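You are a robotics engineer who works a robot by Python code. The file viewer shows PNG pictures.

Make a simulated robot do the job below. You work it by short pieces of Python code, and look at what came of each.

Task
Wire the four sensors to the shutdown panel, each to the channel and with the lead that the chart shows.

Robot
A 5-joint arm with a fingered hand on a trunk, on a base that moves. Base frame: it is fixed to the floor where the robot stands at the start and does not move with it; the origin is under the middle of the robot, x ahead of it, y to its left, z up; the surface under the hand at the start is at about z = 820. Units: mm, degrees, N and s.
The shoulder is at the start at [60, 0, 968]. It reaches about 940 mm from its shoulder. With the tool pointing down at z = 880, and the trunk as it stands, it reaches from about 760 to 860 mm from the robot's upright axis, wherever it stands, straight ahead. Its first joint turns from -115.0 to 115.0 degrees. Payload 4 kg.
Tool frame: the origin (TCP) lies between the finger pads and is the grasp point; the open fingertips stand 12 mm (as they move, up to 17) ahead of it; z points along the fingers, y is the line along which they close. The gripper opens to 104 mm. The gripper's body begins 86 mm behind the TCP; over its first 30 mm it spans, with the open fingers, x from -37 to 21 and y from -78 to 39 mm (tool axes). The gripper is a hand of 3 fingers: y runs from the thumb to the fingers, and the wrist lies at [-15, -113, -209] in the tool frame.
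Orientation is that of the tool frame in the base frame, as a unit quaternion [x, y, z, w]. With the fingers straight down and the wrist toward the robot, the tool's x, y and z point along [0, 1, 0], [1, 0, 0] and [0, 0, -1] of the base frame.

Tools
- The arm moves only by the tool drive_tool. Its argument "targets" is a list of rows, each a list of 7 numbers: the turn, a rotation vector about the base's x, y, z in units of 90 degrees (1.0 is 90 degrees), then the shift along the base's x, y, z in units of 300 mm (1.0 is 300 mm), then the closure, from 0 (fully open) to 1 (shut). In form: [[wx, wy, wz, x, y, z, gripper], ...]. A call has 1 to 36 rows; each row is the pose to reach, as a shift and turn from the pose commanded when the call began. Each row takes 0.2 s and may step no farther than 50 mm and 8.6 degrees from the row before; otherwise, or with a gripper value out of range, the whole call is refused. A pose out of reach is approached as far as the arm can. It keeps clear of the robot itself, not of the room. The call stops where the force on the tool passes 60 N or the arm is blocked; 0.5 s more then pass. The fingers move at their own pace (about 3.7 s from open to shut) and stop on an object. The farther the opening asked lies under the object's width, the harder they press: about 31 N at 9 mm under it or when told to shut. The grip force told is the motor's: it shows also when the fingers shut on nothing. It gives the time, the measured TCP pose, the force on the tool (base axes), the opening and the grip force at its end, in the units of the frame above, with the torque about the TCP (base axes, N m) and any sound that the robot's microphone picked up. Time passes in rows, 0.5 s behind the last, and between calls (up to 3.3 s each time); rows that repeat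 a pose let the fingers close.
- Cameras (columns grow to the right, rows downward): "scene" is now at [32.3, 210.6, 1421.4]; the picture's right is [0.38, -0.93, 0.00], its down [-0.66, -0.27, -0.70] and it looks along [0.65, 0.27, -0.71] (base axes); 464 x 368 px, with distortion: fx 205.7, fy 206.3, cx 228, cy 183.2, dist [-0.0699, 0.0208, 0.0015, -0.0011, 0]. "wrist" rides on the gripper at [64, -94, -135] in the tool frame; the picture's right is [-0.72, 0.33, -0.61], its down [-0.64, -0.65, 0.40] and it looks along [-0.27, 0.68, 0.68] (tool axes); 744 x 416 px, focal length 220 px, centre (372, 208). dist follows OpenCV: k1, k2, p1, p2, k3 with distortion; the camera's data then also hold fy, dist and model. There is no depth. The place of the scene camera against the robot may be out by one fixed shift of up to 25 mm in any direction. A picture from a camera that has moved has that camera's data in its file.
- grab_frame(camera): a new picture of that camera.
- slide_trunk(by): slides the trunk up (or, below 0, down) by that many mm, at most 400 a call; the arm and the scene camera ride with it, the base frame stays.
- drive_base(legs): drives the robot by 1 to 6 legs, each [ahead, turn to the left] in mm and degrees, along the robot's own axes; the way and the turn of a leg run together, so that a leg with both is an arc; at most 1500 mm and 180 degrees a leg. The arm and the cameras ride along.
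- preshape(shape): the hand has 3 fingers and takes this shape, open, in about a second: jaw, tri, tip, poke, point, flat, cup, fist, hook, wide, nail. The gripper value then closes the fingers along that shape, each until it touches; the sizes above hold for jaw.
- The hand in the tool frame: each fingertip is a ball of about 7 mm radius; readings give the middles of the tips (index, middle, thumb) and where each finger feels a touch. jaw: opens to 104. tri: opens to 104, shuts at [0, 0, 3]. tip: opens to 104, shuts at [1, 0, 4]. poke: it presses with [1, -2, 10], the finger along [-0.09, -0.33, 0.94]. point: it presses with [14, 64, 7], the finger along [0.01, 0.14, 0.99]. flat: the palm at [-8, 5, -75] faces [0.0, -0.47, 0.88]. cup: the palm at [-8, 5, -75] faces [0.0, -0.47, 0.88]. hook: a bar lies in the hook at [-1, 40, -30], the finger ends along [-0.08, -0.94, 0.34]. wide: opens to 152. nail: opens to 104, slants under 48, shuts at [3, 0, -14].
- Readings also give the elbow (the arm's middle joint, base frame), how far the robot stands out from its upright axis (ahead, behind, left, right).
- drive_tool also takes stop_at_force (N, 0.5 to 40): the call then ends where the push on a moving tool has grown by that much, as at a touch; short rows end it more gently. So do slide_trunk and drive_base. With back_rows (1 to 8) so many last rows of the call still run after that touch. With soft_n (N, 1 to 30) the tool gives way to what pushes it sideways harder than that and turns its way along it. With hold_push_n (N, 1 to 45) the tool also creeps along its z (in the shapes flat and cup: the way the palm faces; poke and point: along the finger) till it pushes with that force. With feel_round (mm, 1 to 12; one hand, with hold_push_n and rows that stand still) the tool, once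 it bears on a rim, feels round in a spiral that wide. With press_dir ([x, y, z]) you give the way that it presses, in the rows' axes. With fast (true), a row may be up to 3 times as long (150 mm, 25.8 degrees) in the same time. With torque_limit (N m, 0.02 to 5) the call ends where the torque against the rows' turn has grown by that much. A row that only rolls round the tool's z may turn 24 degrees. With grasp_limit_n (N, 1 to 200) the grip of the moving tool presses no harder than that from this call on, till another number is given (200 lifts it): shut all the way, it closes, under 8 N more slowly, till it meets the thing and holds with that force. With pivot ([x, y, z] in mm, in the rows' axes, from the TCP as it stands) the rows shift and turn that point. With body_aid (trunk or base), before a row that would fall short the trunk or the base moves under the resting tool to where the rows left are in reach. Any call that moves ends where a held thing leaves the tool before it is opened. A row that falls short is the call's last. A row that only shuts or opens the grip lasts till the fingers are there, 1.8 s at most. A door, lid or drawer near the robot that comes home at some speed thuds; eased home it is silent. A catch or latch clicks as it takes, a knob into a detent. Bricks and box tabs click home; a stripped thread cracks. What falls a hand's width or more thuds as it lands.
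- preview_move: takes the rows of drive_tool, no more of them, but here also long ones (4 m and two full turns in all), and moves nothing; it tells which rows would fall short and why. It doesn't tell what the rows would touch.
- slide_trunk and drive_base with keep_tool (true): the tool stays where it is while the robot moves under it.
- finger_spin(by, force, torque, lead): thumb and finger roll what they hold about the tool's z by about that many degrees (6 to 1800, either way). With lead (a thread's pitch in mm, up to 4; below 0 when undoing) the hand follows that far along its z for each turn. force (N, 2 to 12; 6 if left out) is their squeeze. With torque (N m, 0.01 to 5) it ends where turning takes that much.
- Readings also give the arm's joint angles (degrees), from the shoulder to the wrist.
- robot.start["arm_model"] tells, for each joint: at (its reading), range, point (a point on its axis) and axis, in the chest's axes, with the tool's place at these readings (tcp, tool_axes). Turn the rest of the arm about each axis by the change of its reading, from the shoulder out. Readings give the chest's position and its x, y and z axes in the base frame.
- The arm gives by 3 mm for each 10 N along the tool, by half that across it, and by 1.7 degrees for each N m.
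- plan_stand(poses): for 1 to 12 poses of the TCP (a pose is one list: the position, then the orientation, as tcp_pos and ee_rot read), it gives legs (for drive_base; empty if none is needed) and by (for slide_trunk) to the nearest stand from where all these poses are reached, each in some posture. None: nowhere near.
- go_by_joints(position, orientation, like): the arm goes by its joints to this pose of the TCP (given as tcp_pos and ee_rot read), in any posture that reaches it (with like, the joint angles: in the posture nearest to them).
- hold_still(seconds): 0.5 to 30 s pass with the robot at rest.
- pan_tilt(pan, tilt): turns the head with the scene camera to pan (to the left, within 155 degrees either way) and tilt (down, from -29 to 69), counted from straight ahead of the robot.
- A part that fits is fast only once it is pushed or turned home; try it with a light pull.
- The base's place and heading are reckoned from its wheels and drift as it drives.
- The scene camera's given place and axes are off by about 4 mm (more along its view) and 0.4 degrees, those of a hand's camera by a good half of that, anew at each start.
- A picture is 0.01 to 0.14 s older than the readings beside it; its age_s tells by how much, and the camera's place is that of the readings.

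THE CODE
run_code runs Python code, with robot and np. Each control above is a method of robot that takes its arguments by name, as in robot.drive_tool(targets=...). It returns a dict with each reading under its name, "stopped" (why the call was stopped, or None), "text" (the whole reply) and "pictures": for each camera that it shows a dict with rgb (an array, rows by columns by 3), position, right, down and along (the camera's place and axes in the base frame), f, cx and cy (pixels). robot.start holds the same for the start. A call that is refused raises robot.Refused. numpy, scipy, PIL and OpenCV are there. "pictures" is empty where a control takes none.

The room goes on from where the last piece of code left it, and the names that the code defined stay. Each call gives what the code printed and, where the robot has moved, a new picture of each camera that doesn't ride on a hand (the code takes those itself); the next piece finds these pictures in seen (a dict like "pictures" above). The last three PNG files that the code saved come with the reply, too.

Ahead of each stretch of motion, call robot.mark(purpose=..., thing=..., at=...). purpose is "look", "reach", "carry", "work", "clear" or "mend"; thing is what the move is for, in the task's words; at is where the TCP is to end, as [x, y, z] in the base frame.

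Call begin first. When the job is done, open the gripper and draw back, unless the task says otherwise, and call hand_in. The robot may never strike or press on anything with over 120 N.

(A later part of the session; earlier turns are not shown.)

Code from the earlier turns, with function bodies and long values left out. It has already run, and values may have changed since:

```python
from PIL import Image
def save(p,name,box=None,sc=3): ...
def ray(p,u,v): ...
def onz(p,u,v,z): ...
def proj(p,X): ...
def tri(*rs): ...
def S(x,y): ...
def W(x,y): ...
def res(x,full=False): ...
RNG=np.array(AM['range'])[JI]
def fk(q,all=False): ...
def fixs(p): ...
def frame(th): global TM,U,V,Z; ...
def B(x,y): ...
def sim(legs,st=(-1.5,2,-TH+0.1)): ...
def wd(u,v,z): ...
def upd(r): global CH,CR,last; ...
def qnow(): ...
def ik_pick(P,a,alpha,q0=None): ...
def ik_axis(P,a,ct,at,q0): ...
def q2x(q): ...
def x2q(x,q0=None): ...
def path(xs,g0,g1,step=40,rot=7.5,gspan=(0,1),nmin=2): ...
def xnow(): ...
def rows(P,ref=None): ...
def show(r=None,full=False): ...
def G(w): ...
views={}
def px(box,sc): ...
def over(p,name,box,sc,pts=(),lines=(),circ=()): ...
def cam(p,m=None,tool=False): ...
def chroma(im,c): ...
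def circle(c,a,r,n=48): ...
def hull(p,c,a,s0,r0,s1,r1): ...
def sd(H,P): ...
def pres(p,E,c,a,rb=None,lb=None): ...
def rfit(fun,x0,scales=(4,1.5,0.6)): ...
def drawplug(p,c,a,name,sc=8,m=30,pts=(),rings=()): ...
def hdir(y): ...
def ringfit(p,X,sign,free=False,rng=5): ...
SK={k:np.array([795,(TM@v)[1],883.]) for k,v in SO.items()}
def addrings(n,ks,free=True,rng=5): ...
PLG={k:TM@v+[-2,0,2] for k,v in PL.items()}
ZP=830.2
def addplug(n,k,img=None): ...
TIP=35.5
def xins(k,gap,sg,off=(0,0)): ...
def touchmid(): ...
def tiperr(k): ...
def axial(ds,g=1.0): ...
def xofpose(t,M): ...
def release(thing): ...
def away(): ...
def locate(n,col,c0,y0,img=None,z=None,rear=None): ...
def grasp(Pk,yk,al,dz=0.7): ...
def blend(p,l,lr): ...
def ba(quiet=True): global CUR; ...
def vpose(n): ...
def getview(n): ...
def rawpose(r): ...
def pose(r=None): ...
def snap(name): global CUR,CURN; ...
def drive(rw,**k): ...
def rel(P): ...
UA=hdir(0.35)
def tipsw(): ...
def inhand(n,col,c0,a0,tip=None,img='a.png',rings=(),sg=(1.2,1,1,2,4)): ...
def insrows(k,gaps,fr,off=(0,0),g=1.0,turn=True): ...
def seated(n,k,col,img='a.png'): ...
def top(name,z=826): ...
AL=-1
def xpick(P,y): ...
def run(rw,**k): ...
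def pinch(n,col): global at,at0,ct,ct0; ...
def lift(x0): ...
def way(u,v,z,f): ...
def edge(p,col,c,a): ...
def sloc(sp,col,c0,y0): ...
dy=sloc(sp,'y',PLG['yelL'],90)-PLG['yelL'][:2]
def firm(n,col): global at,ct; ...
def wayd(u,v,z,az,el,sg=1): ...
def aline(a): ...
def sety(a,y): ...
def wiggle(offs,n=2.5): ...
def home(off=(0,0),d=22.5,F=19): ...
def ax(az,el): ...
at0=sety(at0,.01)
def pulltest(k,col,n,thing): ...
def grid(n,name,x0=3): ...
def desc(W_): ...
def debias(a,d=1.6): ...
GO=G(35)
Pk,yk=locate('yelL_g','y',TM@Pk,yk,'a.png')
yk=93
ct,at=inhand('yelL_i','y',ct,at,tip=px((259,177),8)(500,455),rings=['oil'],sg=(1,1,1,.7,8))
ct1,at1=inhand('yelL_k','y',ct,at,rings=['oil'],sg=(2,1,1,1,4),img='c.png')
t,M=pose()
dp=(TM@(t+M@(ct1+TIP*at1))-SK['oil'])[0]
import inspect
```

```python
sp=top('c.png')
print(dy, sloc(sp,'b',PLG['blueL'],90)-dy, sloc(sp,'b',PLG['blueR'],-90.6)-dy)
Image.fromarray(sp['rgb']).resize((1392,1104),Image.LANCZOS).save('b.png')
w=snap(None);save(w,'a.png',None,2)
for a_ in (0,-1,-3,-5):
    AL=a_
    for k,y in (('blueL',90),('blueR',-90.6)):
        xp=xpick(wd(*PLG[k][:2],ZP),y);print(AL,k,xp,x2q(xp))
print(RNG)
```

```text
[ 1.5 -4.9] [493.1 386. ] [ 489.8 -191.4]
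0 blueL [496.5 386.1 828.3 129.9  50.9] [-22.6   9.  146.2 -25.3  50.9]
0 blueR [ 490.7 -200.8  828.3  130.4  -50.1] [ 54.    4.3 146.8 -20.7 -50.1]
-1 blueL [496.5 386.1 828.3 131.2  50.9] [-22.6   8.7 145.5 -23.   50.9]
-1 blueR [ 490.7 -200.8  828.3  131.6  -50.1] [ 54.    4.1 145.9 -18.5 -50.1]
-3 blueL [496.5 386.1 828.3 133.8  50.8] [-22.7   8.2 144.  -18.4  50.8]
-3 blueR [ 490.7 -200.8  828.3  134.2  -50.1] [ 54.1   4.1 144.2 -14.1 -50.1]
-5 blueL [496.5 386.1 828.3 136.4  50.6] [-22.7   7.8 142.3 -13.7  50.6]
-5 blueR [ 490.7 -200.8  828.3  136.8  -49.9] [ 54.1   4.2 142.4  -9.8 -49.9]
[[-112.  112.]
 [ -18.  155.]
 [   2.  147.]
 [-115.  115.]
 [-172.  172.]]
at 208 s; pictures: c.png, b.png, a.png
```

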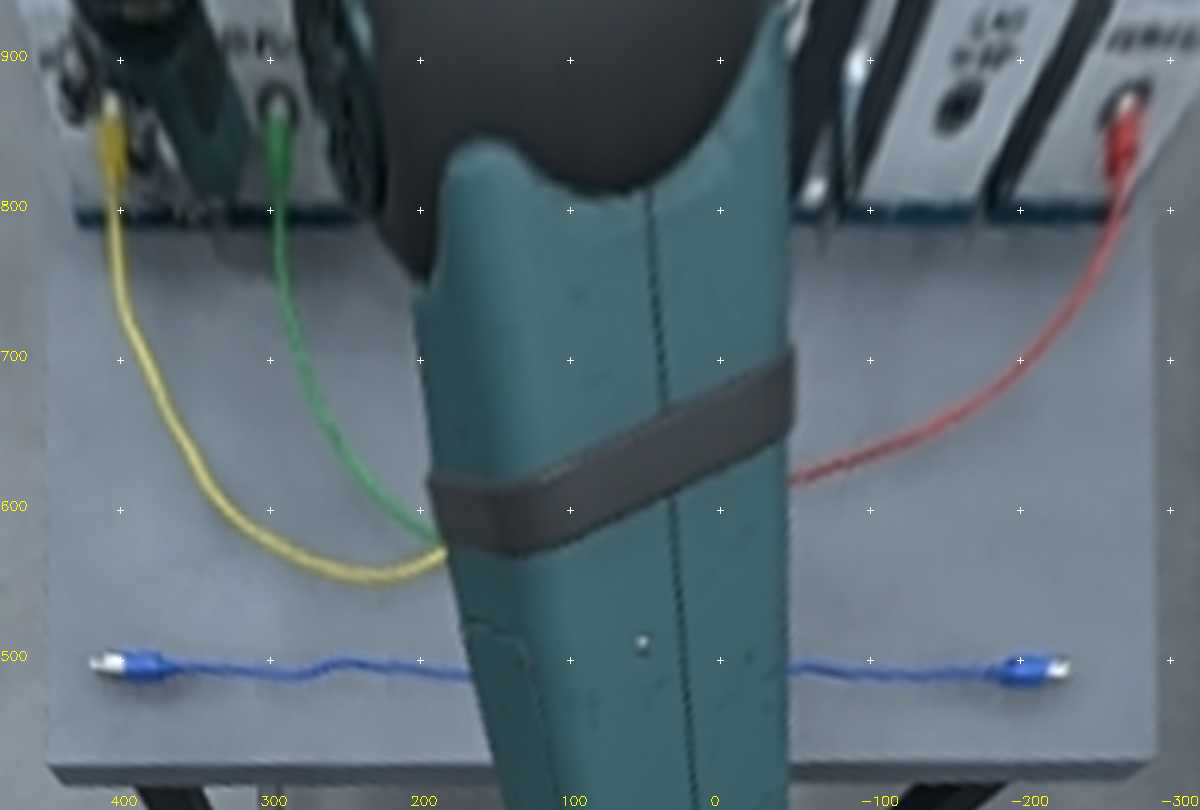

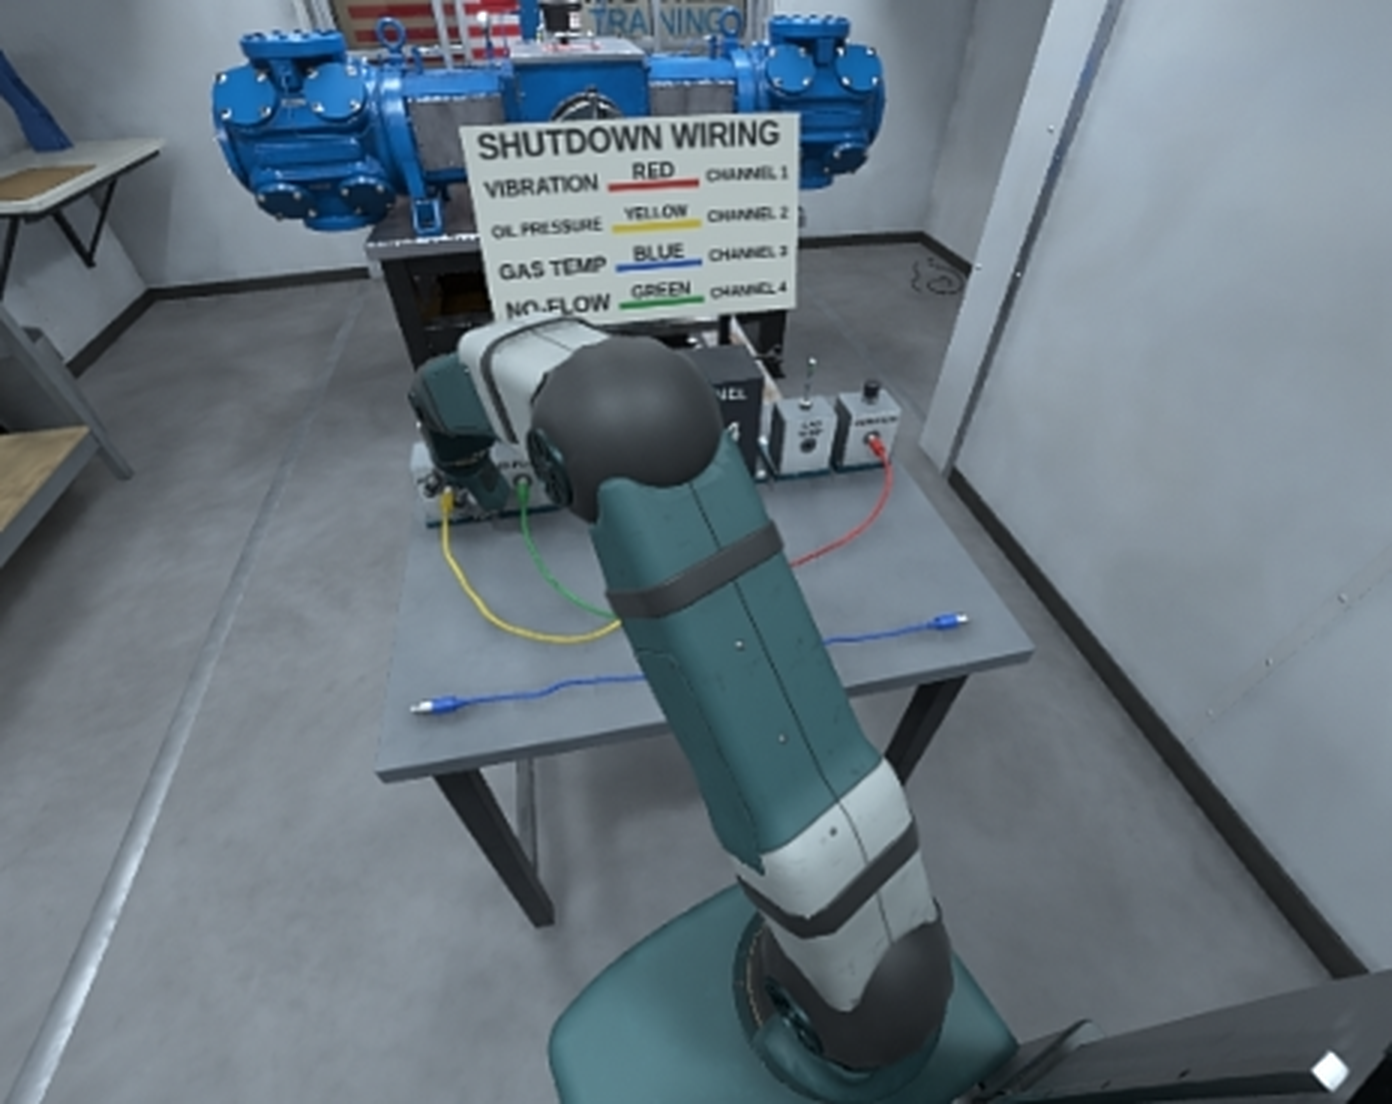

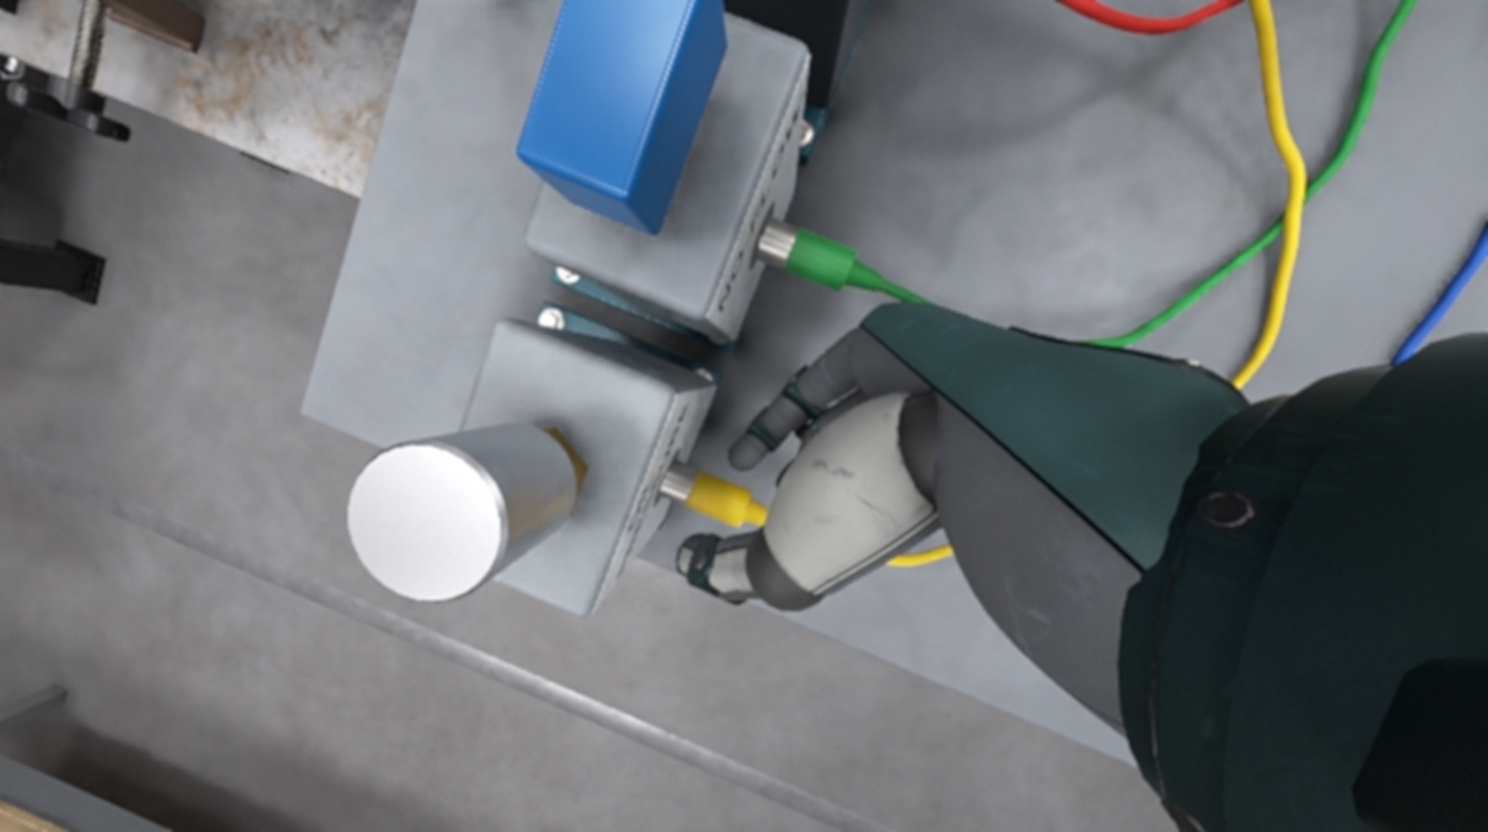

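```python
print(TM@Pk,yk, list(views.keys()))
for a_ in (0,-3,-6):
    AL=a_
    for c,y in (((497,350),92),((500,330),95),((505,330),105),((505,290),100),((515,290),110),((495,290),90)):
        xp=xpick(wd(*c,ZP),y);print(AL,c,y,xp,x2q(xp))
AL=-1
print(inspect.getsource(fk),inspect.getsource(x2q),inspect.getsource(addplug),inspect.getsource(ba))
```

```text
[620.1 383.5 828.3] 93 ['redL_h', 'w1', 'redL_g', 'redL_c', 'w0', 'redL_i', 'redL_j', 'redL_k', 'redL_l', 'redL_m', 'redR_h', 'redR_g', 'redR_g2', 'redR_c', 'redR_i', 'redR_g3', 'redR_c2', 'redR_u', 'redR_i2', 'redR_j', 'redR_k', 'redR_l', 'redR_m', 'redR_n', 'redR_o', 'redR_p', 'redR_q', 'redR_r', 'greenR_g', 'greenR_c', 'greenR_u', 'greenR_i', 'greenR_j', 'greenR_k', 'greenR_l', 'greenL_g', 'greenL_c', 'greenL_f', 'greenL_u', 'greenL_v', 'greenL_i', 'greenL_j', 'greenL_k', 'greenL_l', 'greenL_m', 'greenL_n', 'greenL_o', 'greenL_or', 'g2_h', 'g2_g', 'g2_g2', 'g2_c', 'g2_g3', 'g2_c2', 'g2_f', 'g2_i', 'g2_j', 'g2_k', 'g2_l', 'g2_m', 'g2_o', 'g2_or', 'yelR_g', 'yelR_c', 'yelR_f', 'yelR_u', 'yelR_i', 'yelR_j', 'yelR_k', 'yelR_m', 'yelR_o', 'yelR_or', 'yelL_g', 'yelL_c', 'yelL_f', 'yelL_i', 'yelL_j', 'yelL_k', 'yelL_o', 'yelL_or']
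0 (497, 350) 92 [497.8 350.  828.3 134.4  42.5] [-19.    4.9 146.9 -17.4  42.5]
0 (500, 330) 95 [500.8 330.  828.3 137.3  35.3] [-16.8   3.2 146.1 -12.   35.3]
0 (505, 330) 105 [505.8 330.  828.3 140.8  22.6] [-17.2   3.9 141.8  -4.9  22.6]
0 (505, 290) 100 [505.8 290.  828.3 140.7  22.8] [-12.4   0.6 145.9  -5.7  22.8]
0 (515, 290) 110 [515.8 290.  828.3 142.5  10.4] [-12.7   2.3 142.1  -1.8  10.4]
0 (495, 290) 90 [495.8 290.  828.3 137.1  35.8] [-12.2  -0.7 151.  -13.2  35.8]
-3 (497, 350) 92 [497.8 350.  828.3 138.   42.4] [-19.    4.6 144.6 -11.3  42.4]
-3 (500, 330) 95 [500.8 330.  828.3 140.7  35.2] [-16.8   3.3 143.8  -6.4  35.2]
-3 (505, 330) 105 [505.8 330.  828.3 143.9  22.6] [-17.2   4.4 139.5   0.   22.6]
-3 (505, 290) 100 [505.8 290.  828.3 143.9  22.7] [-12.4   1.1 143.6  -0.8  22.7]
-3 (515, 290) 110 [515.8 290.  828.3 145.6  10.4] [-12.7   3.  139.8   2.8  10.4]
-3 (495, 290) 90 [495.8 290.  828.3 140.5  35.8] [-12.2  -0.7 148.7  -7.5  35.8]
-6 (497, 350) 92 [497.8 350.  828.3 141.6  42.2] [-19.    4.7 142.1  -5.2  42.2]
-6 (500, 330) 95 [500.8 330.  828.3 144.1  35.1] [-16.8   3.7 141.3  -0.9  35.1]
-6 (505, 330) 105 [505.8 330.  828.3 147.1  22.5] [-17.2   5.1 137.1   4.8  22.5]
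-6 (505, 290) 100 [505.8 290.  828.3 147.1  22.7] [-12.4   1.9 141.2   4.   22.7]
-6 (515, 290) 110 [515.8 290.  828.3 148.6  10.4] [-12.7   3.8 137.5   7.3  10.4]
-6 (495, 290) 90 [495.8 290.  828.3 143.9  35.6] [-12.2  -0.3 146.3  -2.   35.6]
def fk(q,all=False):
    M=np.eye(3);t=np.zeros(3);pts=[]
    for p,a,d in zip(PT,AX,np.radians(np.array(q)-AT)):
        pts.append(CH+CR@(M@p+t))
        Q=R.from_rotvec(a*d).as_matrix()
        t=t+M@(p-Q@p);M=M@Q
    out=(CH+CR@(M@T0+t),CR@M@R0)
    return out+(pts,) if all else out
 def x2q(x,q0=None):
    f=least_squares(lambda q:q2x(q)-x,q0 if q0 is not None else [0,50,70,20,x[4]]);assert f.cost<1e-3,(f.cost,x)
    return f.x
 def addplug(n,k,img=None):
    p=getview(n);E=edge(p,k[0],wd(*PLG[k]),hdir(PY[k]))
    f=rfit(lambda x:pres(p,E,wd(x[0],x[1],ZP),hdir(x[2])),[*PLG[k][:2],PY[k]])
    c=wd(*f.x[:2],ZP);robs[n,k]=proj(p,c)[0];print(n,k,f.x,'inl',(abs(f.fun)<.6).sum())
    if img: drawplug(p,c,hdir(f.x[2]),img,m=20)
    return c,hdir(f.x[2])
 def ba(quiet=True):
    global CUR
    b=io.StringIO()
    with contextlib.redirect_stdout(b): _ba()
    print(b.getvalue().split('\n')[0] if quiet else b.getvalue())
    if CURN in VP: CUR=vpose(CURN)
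at 208 s; pictures: none, as the robot has not moved
```

```python
AL=-1.5
Pk,yk=wd(494,385,ZP),89.5
xp=xpick(Pk,yk)
A=away()
W_=A+[np.array([650,385,965,152,95.]),xp+[25,-5,95,10,8],xp+[1,-2,25,2,0],xp+[0,0,6,0,0]]
desc(W_)
P=path(W_,GO,GO,step=36,rot=8)
for p in P: print(TM@p[0])
print(robot.preview_move(targets=rel(P))['text'])
robot.mark(purpose='reach',thing='blue lead, left plug',at=list(Pk))
r=run(rel(P))
w=snap('blueL_g');save(w,'b.png',None,2)
Pk,yk=locate('blueL_g','b',TM@Pk,yk,'a.png');print(tipsw())
```

```text
[770.3 384.3 884.7 159.3 134.6] [-10.1  34.5  83.   41.7 134.6] az 1.0 el -0.0
[759.7 367.3 899.6 159.3 134.6] [ -9.1  30.8  86.7  41.8 134.6] az -0.0 el -0.0
[734.8 343.5 925.5 159.3 134.6] [ -8.1  23.9  93.   42.4 134.6] az -1.0 el -0.0
[650. 385. 965. 152.  95.] [-13.3  11.9 104.6  35.5  95. ] az 41.0 el 8.0
[519.8 380.  923.3 141.4  59.6] [-20.1  -3.3 132.5  12.2  59.6] az 81.0 el 8.0
[495.8 383.  853.3 133.4  51.6] [-22.4   3.3 144.1 -14.   51.6] az 91.0 el 9.0
[494.8 385.  834.3 131.4  51.6] [-22.7   7.2 145.7 -21.6  51.6] az 91.0 el 10.0
[758.9 369.8 898.1]
[736.8 355.1 919.1]
[714.6 355.  933.7]
[697.4 359.3 942.3]
[680.9 364.2 948.2]
[664.3 369.  951.9]
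[646.8 373.  953.6]
[628.  375.9 953. ]
[607.9 377.6 949.9]
[586.9 378.4 944.1]
[565.5 378.6 935.2]
[544.2 378.4 922.4]
[523.8 378.5 903.4]
[506.1 379.3 876. ]
[496.9 380.7 850.4]
[494.8 381.8 836.9]
every row is in reach
fingertips at the last pose, as now bent (base frame): [[317.0, 563.0, 832.0], [306.0, 517.0, 870.0], [271.0, 542.0, 835.0]]
t 211.2 x [492.6 385.  832.9 131.5  51.8] F [ 0.3  0.3 -0.4] T [0.0, 0.01, -0.02] w 35.9 0.1 chestz 966.5 stop None
    fingertips: [[-0.9, 25.0, 3.7], [-8.7, -3.9, -47.2], [-0.3, -25.3, 3.0]] | joints allow a turn about the tool's z of: [0.0, 0.0]
blueL_g b [492.8 383.8  89.6] inl 163
a.png origin [294 209] scale 8
[array([517.6, 383.1, 831.3]), array([467.3, 383.6, 833.6])]
at 211 s; pictures: scene, b.png, a.png
```

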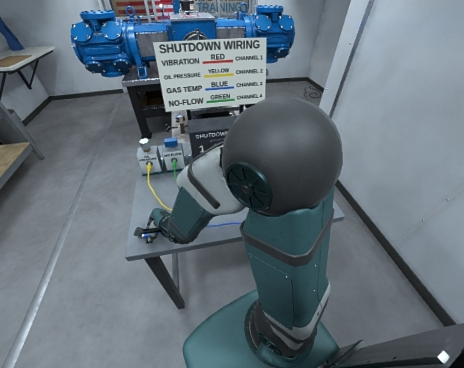

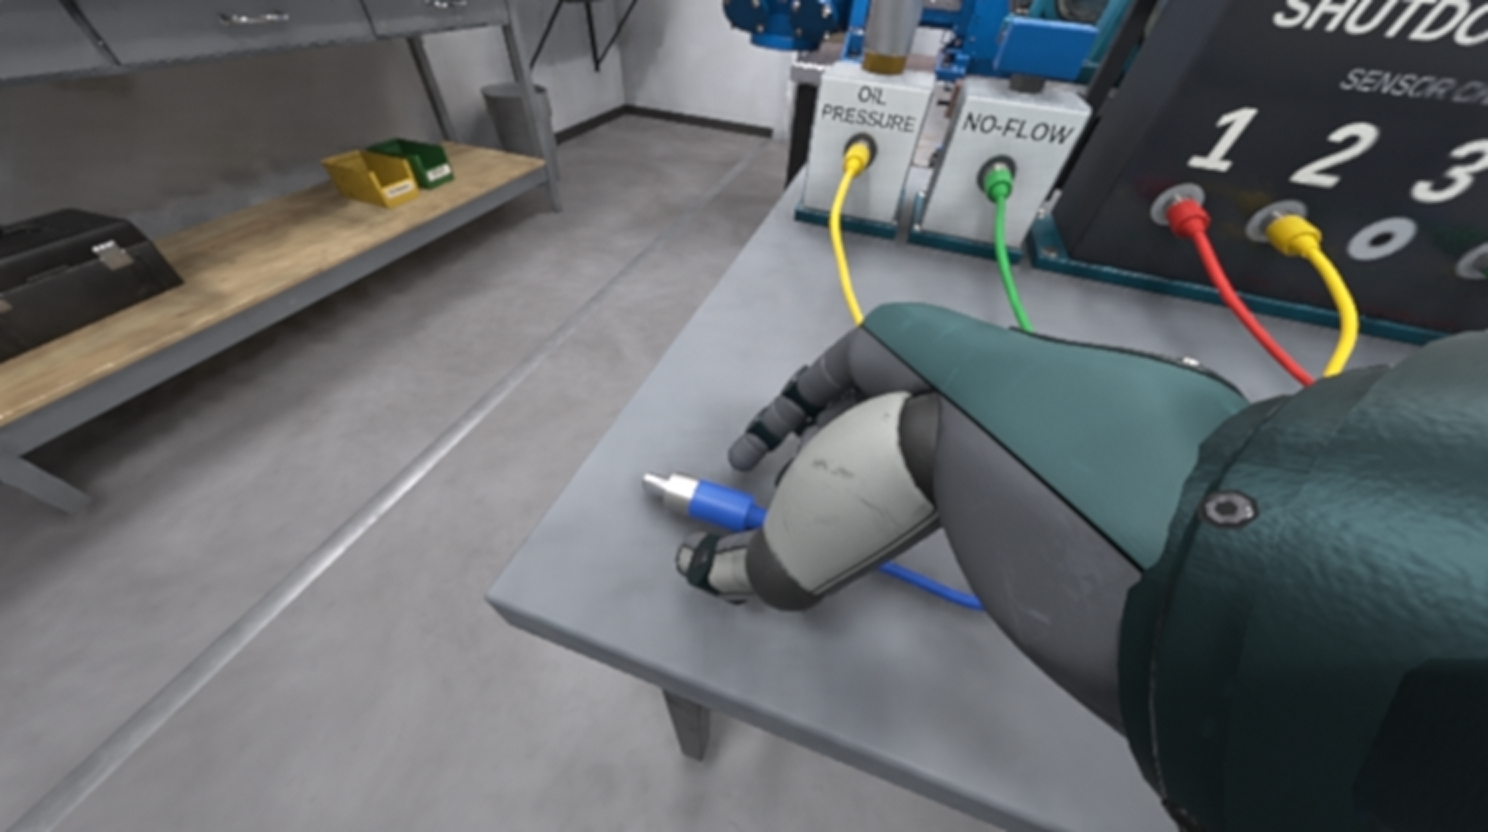

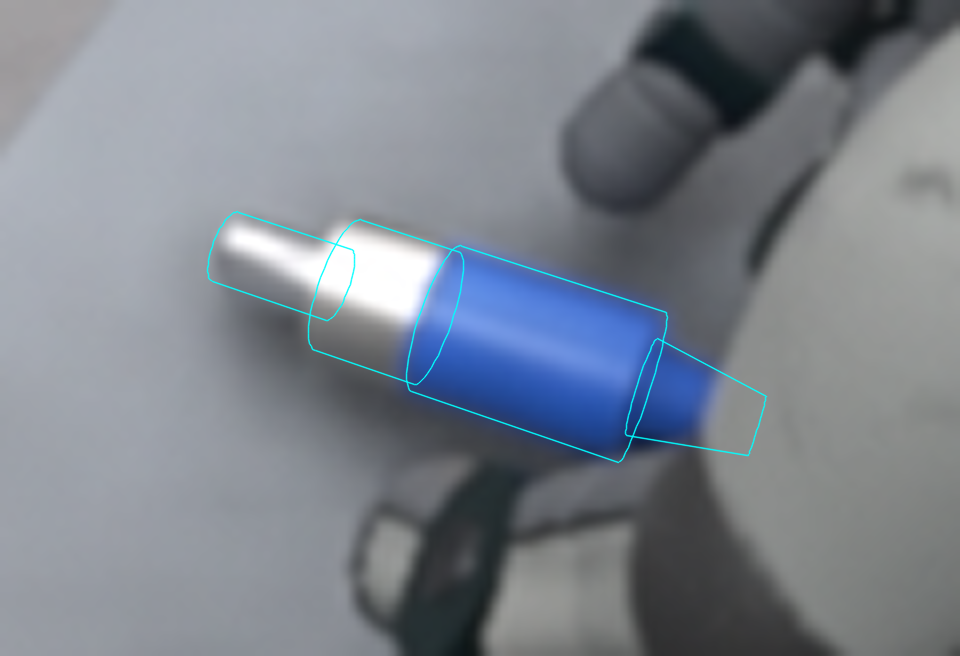

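```python
AL=-1.3
print(qnow(),x2q(xnow()),x2q(xpick(Pk-hdir(yk),yk)))
pinch('blueL_c','b')
```

```text
[-22.7   7.5 145.9 -21.9  51.7] [-22.8   7.5 145.6 -21.6  51.8] [-22.5   8.2 145.9 -22.7  51.2]
[492.6 385.  832.9 131.5  51.8] [493.6 382.8 828.5 131.4  51.2]
t 214.3 x [494.6 382.8 829.6 131.1  51.2] F [ 1.  -0.   3.4] T [0.01, -0.03, -0.03] w 8.3 14.2 chestz 966.5 stop None
    mean force: [0.34, 0.45, 3.51] | fingertips: [[0.7, 10.0, 4.0], [-9.2, -3.7, -55.4], [-0.4, -13.9, 3.6]] | touch: [[-1.4, 6.9, 6.5], -, [0.1, -8.9, 2.6]] | joints allow a turn about the tool's z of: [0.0, 0.0]
[array([504.6, 382.4, 829.3]), array([480.7, 381.5, 829.4])]
[ 1.  -1.8  5.7] [81.  -0.2 58.7]
c.png origin [285 203] scale 6
at 214 s; pictures: scene, c.png
```

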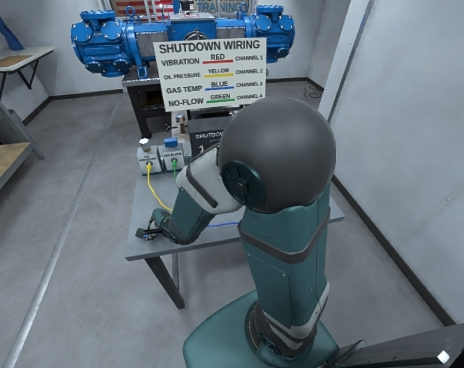

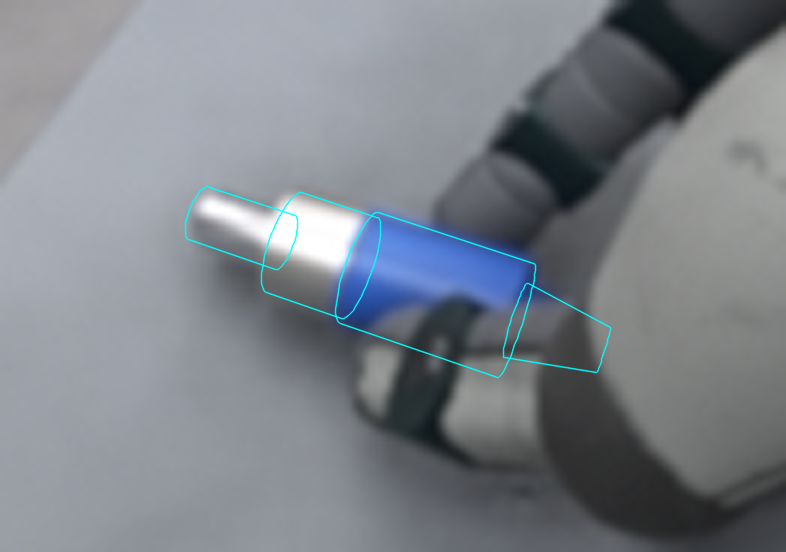

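```python
firm('blueL_f','b')
ct,at=inhand('blueL_f','b',ct,sety(at0,aline(at0)*.8),sg=(1.5,1,1,3,.4))
x0=xnow();xi=xins('3',15,1,(-.5,1.2));print(x0,xi)
W_=[x0+[0,0,13,0,0],x0+[6,0,50,3,0],way(540,365,950,.15)+[0,0,0,8,0],way(600,290,1000,.45)+[0,0,0,5,0],way(650,160,995,.8),way(690,60,945,1),xi+[-25,0,5,0,0],xi]
desc(W_)
for x in W_: print(np.linalg.norm(x[:3]-PLG['blueR']).round())
```

```text
t 214.9 x [494.1 382.7 829.2 131.2  51.3] F [-0.2  1.   2.9] T [0.01, -0.02, 0.01] w 7.5 31.0 chestz 966.5 stop None
    mean force: [-0.61, 0.32, 3.06] | fingertips: [[0.7, 10.0, 4.0], [-8.6, -3.1, -57.8], [1.3, -12.9, 3.2]] | touch: [[1.2, 6.6, 4.3], -, [0.8, -8.1, 2.2]] | joints allow a turn about the tool's z of: [0.0, 0.0]
[array([504.1, 382.4, 828.8]), array([481.2, 382.6, 830.3])]
inhand [ 0.7  0.4 -0.9 -0.9  1.1 -0.3] c [ 1.7 -1.3  4.8] a [79.8 -1.8 60.3] 111
a.png origin [285 203] scale 8
inhand [ 0.3 -0.1 -0.2 -2.8 -0.  -0.4] c [ 1.9 -1.4  4.6] a [80.9 -4.8 58.6] 112
a.png origin [284 203] scale 8
[494.1 382.7 829.2 131.2  51.3] [742.6  49.5 882.6 153.8 109. ]
[494.1 382.7 842.2 131.2  51.3] [-22.5   5.6 145.6 -20.   51.3] az 92.0 el 0.0
[500.1 382.7 879.2 134.2  51.3] [-22.   -0.3 141.4  -6.9  51.3] az 92.0 el -2.0
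[540.  365.  950.  142.6  60. ] [-17.2  -4.2 127.8  19.   60. ] az 81.0 el -2.0
[ 600.   290.  1000.   146.4   77.3] [ -5.8  -5.6 120.1  31.8  77.3] az 56.0 el 1.0
[650.  160.  995.  149.3  97.5] [ 10.   -4.2 119.6  33.9  97.5] az 22.0 el 3.0
[690.   60.  945.  153.8 109. ] [ 20.8   5.6 116.   32.2 109. ] az 1.0 el 0.0
[717.6  49.5 887.6 153.8 109. ] [ 21.6  14.7 114.7  24.4 109. ] az 0.0 el -0.0
[742.6  49.5 882.6 153.8 109. ] [ 21.4  18.7 109.8  25.2 109. ] az 0.0 el 0.0
584.0
586.0
581.0
532.0
428.0
349.0
344.0
360.0
at 215 s; pictures: scene, a.png
```

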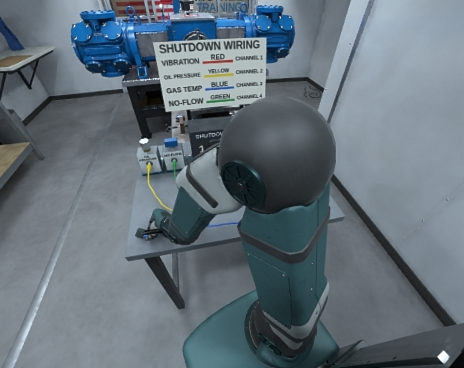

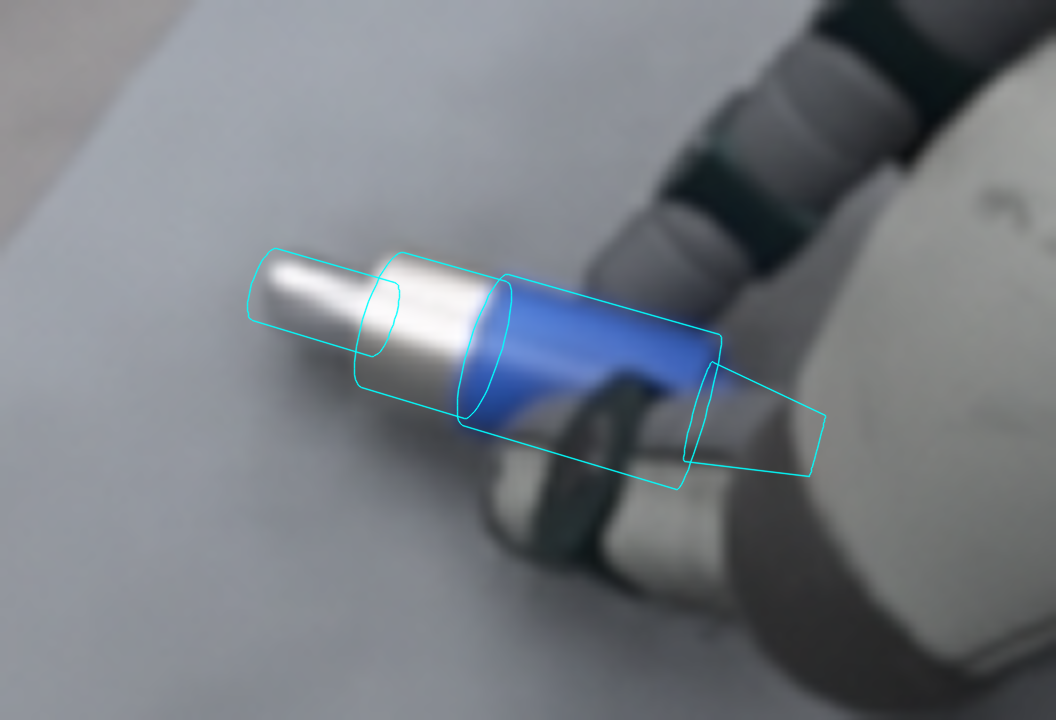

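```python
print((TM@fk(x2q(xi))[1]*100).T,(TM@vpose('yelR_o')[1]*100).T)
W_=[x0+[0,0,13,0,0],x0+[6,-2,50,3,0],way(555,360,945,.17)+[0,0,0,7,0],way(645,295,985,.5)+[0,0,0,6,0],way(695,170,980,.85)+[0,0,0,3,0],way(695,52,945,1),xi+[-25,0,8,0,0],xi]
desc(W_)
robot.mark(purpose='carry',thing='blue lead plug to channel 3',at=list(fk(x2q(xi))[0]))
r=run(rel(lift(x0)+path(W_,1,1,step=25)))
w=snap('blueL_i');save(w,'b.png',None,2);sp=top('c.png')
addrings('blueL_i',['3'],free=False,rng=3);ba()
ct1,at1=inhand('blueL_i','b',ct,at,rings=['3'],sg=(1,1,1,1,6))
```

```text
[[ 81.1 -40.9  41.8]
 [ -4.3 -75.4 -65.5]
 [ 58.3  51.3 -63. ]] [[-91.  -25.4 -32.9]
 [ -0.3  79.6 -60.5]
 [ 41.6 -54.9 -72.5]]
[494.1 382.7 842.2 131.2  51.3] [-22.5   5.6 145.6 -20.   51.3] az 92.0 el 0.0
[500.1 380.7 879.2 134.2  51.3] [-21.8  -0.5 141.7  -6.9  51.3] az 92.0 el -2.0
[555.  360.  945.  142.1  61.1] [-15.7  -2.5 127.3  17.3  61.1] az 78.0 el -2.0
[645.  295.  985.  148.5  80.2] [ -4.6   3.  112.7  32.8  80.2] az 52.0 el 0.0
[695.  170.  980.  153.4 100.4] [  9.2   5.7 109.5  38.2 100.4] az 20.0 el -0.0
[695.   52.  945.  153.8 109. ] [ 21.6   6.4 115.   32.4 109. ] az 0.0 el -0.0
[717.6  49.5 890.6 153.8 109. ] [ 21.6  14.4 114.5  24.9 109. ] az 0.0 el -0.0
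[742.6  49.5 882.6 153.8 109. ] [ 21.4  18.7 109.8  25.2 109. ] az 0.0 el 0.0
t 220.8 x [743.8  50.1 881.1 154.  108.8] F [-0.   0.7 -0.1] T [0.0, -0.01, -0.07] w 8.2 14.0 chestz 966.5 stop None
    fingertips: [[1.8, 10.5, 4.0], [-9.0, -2.8, -58.8], [1.8, -13.5, 3.4]] | touch: [[1.2, 6.6, 4.7], -, [2.8, -7.9, 3.7]] | joints allow a turn about the tool's z of: [0.0, 0.0]
blueL_i 3 [301. 233.] [0.3 0. ] 12.8 1.62
cost 91.9 308 mount [-2.2 -0.1  0.4] [-16.2  -7.8   8.8] face [ -0.3 794.1 882.4 794.2 882.2 828.3]
inhand [ 1.3 -0.1  0.8  0.4 -4.8 -0.3] c [ 3.2 -1.6  5.4] a [85.5 -4.1 51.7] 110
a.png origin [261 187] scale 8
tip-socket [-12.3  -1.9   1.8] axis [57.1 -2.8  3.1]
at 221 s; pictures: scene, b.png, c.png, a.png
```

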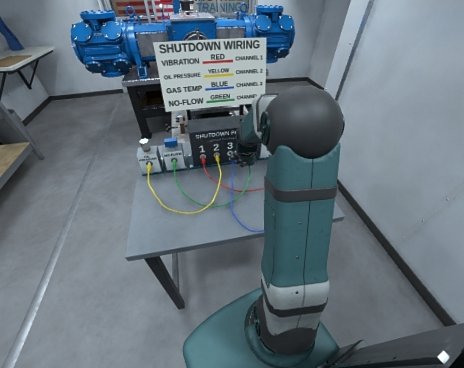

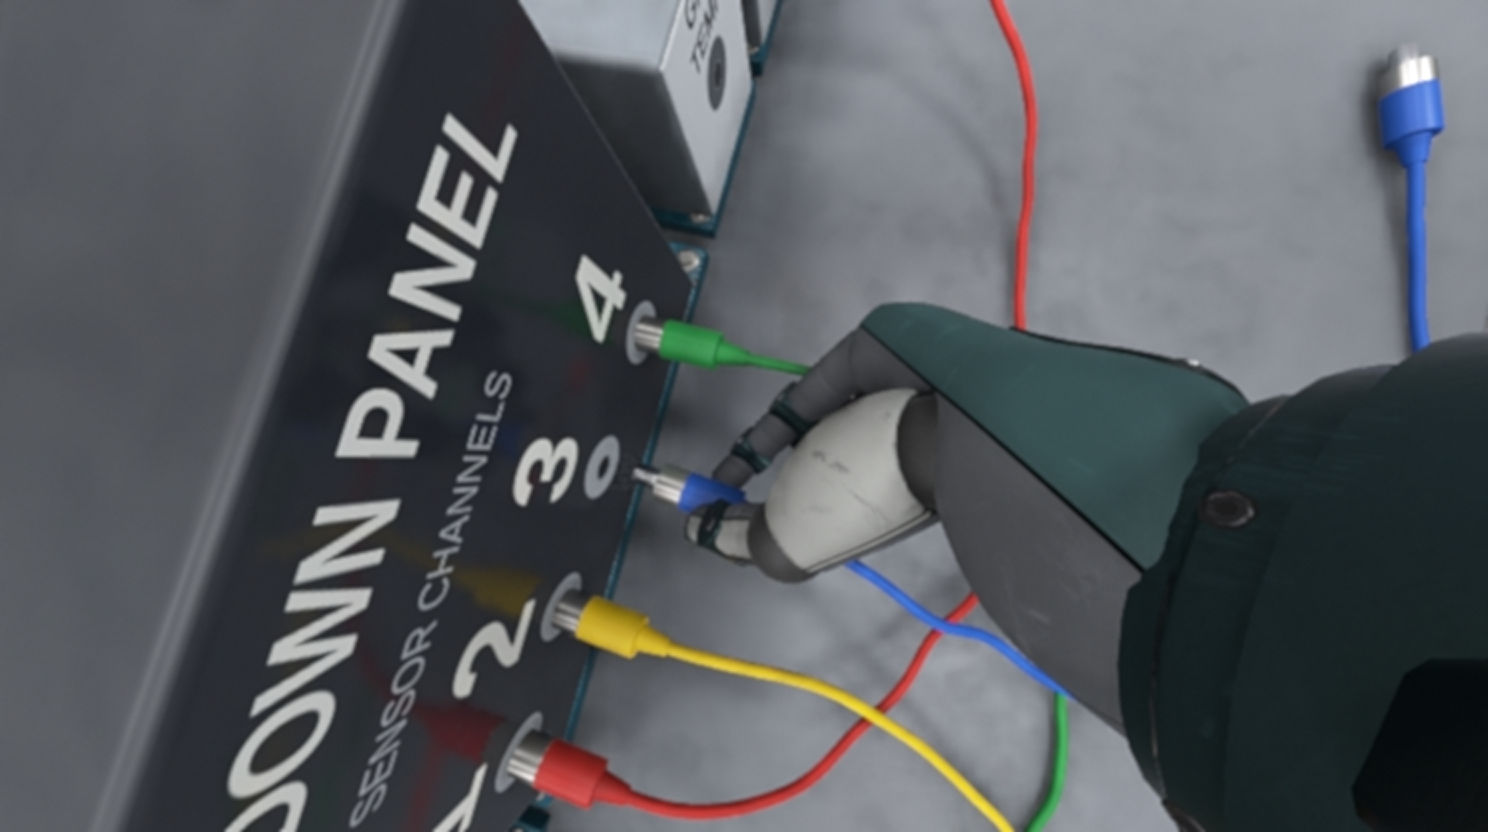

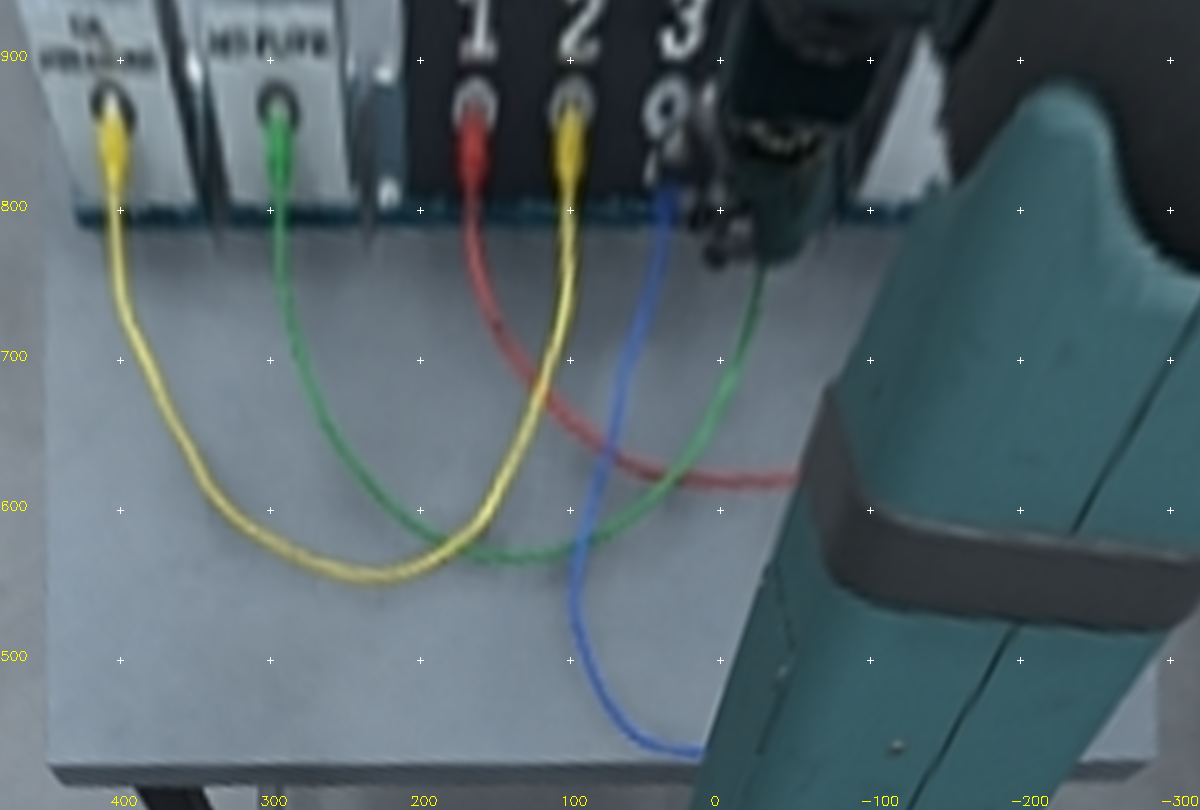

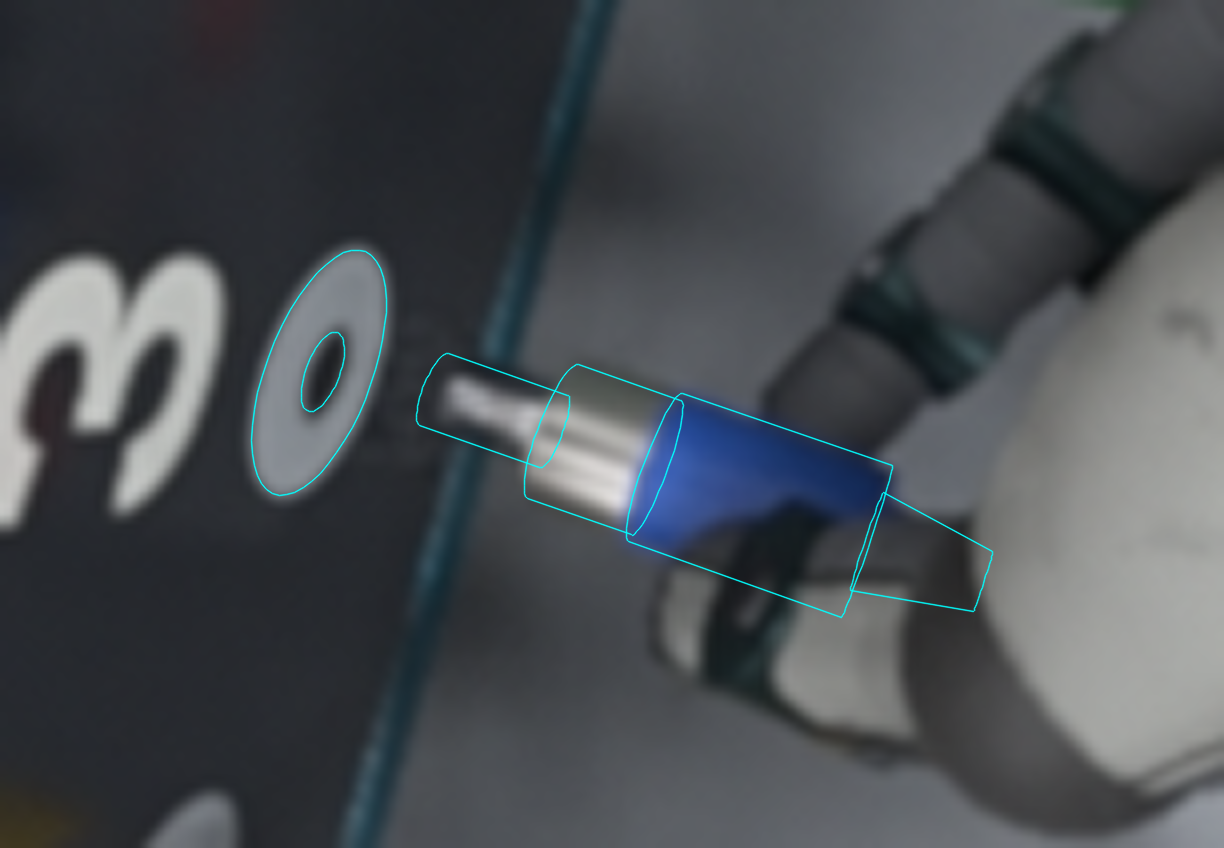

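```python
p=getview('blueL_i');c_=TM@onz(p,706,58,ZP);print(c_)
cR,yR=locate('blueL_i','b',c_,-80,'c.png')
ct,at=inhand('blueL_i','b',ct,at,rings=['3'],sg=(1,1,1,1,6),tip=px((261,187),8)(461,400));print(aline(at))
robot.mark(purpose='work',thing='blue plug into channel 3',at=list(wd(*SK['3'])-24*UA))
r=drive(insrows('3',[10,6.5,4],[.45,.8,.9],off=(-.5,1.2)))
w=snap('blueL_j');addrings('blueL_j',['3'],free=False,rng=2);ba()
ct1,at1=inhand('blueL_j','b',ct,at,rings=['3'],sg=(.6,.6,.6,1,2))
```

```text
[ 487.7 -202.6  828.3]
blueL_i b [ 488.5 -202.7  -76.4] inl 205
c.png origin [664   0] scale 8
inhand [ 1.3 -0.1  0.8  0.2 -4.7 -0.3] c [ 3.3 -1.6  5.4] a [85.4 -4.5 51.8] 110
a.png origin [261 187] scale 8
tip-socket [-12.2  -1.7   1.9] axis [57.2 -2.6  3.2]
-0.01295071765758056
t 221.9 x [752.2  47.8 883.1 156.8 105.7] F [-0.5  0.2 -0.6] T [-0.03, -0.01, 0.03] w 8.2 14.0 chestz 966.5 stop None
    fingertips: [[1.8, 10.5, 4.0], [-9.0, -2.8, -58.8], [1.8, -13.5, 3.4]] | touch: [[2.0, 6.9, 4.1], -, [1.6, -8.1, 2.7]] | joints allow a turn about the tool's z of: [0.0, 0.0]
blueL_j 3 [309.7 234.6] [ 0.  -1.8] 12.4 1.57
cost 95.6 310 mount [-2.2 -0.1  0.5] [-16.   -8.2   8.8] face [ -0.3 794.2 882.3 794.2 882.1 828.2]
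inhand [ 0.2 -0.  -0.1  0.1 -0.2 -0.5] c [ 3.4 -1.6  5.3] a [85.6 -4.3 51.5] 110
a.png origin [271 189] scale 8
tip-socket [-4.2 -1.7  2.3] axis [57.3 -0.2  0.4]
at 222 s; pictures: scene, c.png, a.png
```

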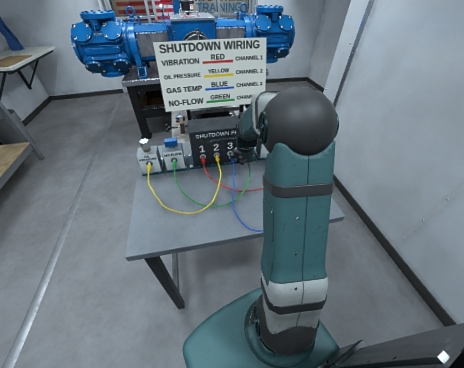

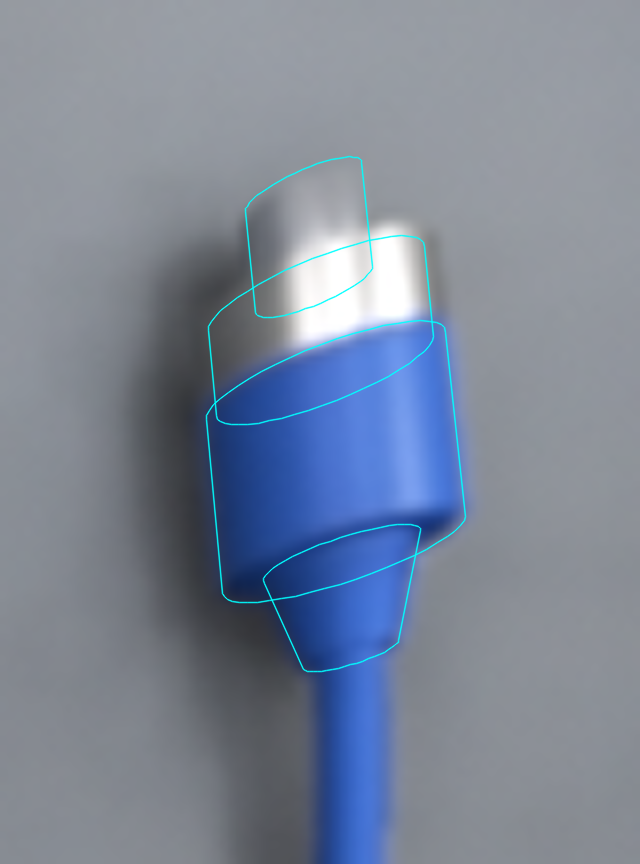

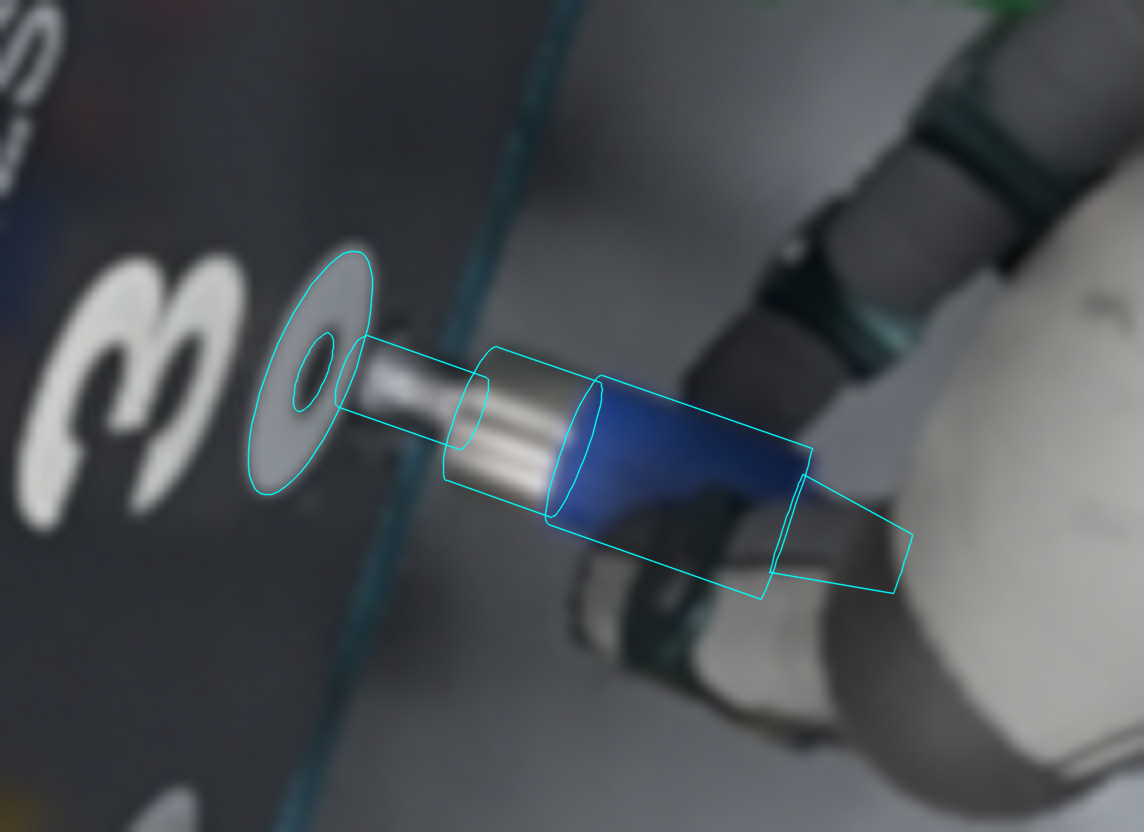

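```python
ct,at=ct1,at1
r=home((1.2,-1.0),d=10.5,F=3.5)
w=snap('blueL_k');print(tiperr('3'))
ct1,at1=inhand('blueL_k','b',ct,at,rings=['3'],sg=(.6,.6,.6,1,2))
```

```text
t 224.0 x [758.7  49.1 882.2 156.8 106. ] F [-1.1  1.2 -0.8] T [0.0, -0.05, 0.0] w 7.3 22.6 chestz 966.5 stop stopped in row 7: the force on the tool changed by as much as was asked; the commanded pose now lies on the row's line, as far along as the tool got
    fingertips: [[0.8, 9.7, 3.6], [-9.0, -2.8, -58.8], [0.9, -13.5, 2.8]] | touch: [[1.7, 6.7, 4.0], -, [0.9, -8.3, 2.8]] | joints allow a turn about the tool's z of: [0.0, 0.0] | stopped in row 7: the force on the tool changed by as much as was asked; the commanded pose now lies on the row's line, as far along as the tool got
[ 2.7 -1.2  1.3]
inhand [-1.2  0.  -0.5 -1.1  0.8 -0.5] c [ 2.2 -1.6  4.7] a [84.9 -6.2 52.5] 110
a.png origin [279 191] scale 8
tip-socket [ 1.4 -0.3  1.3] axis [57.3  1.   0.6]
at 224 s; pictures: scene, a.png
```

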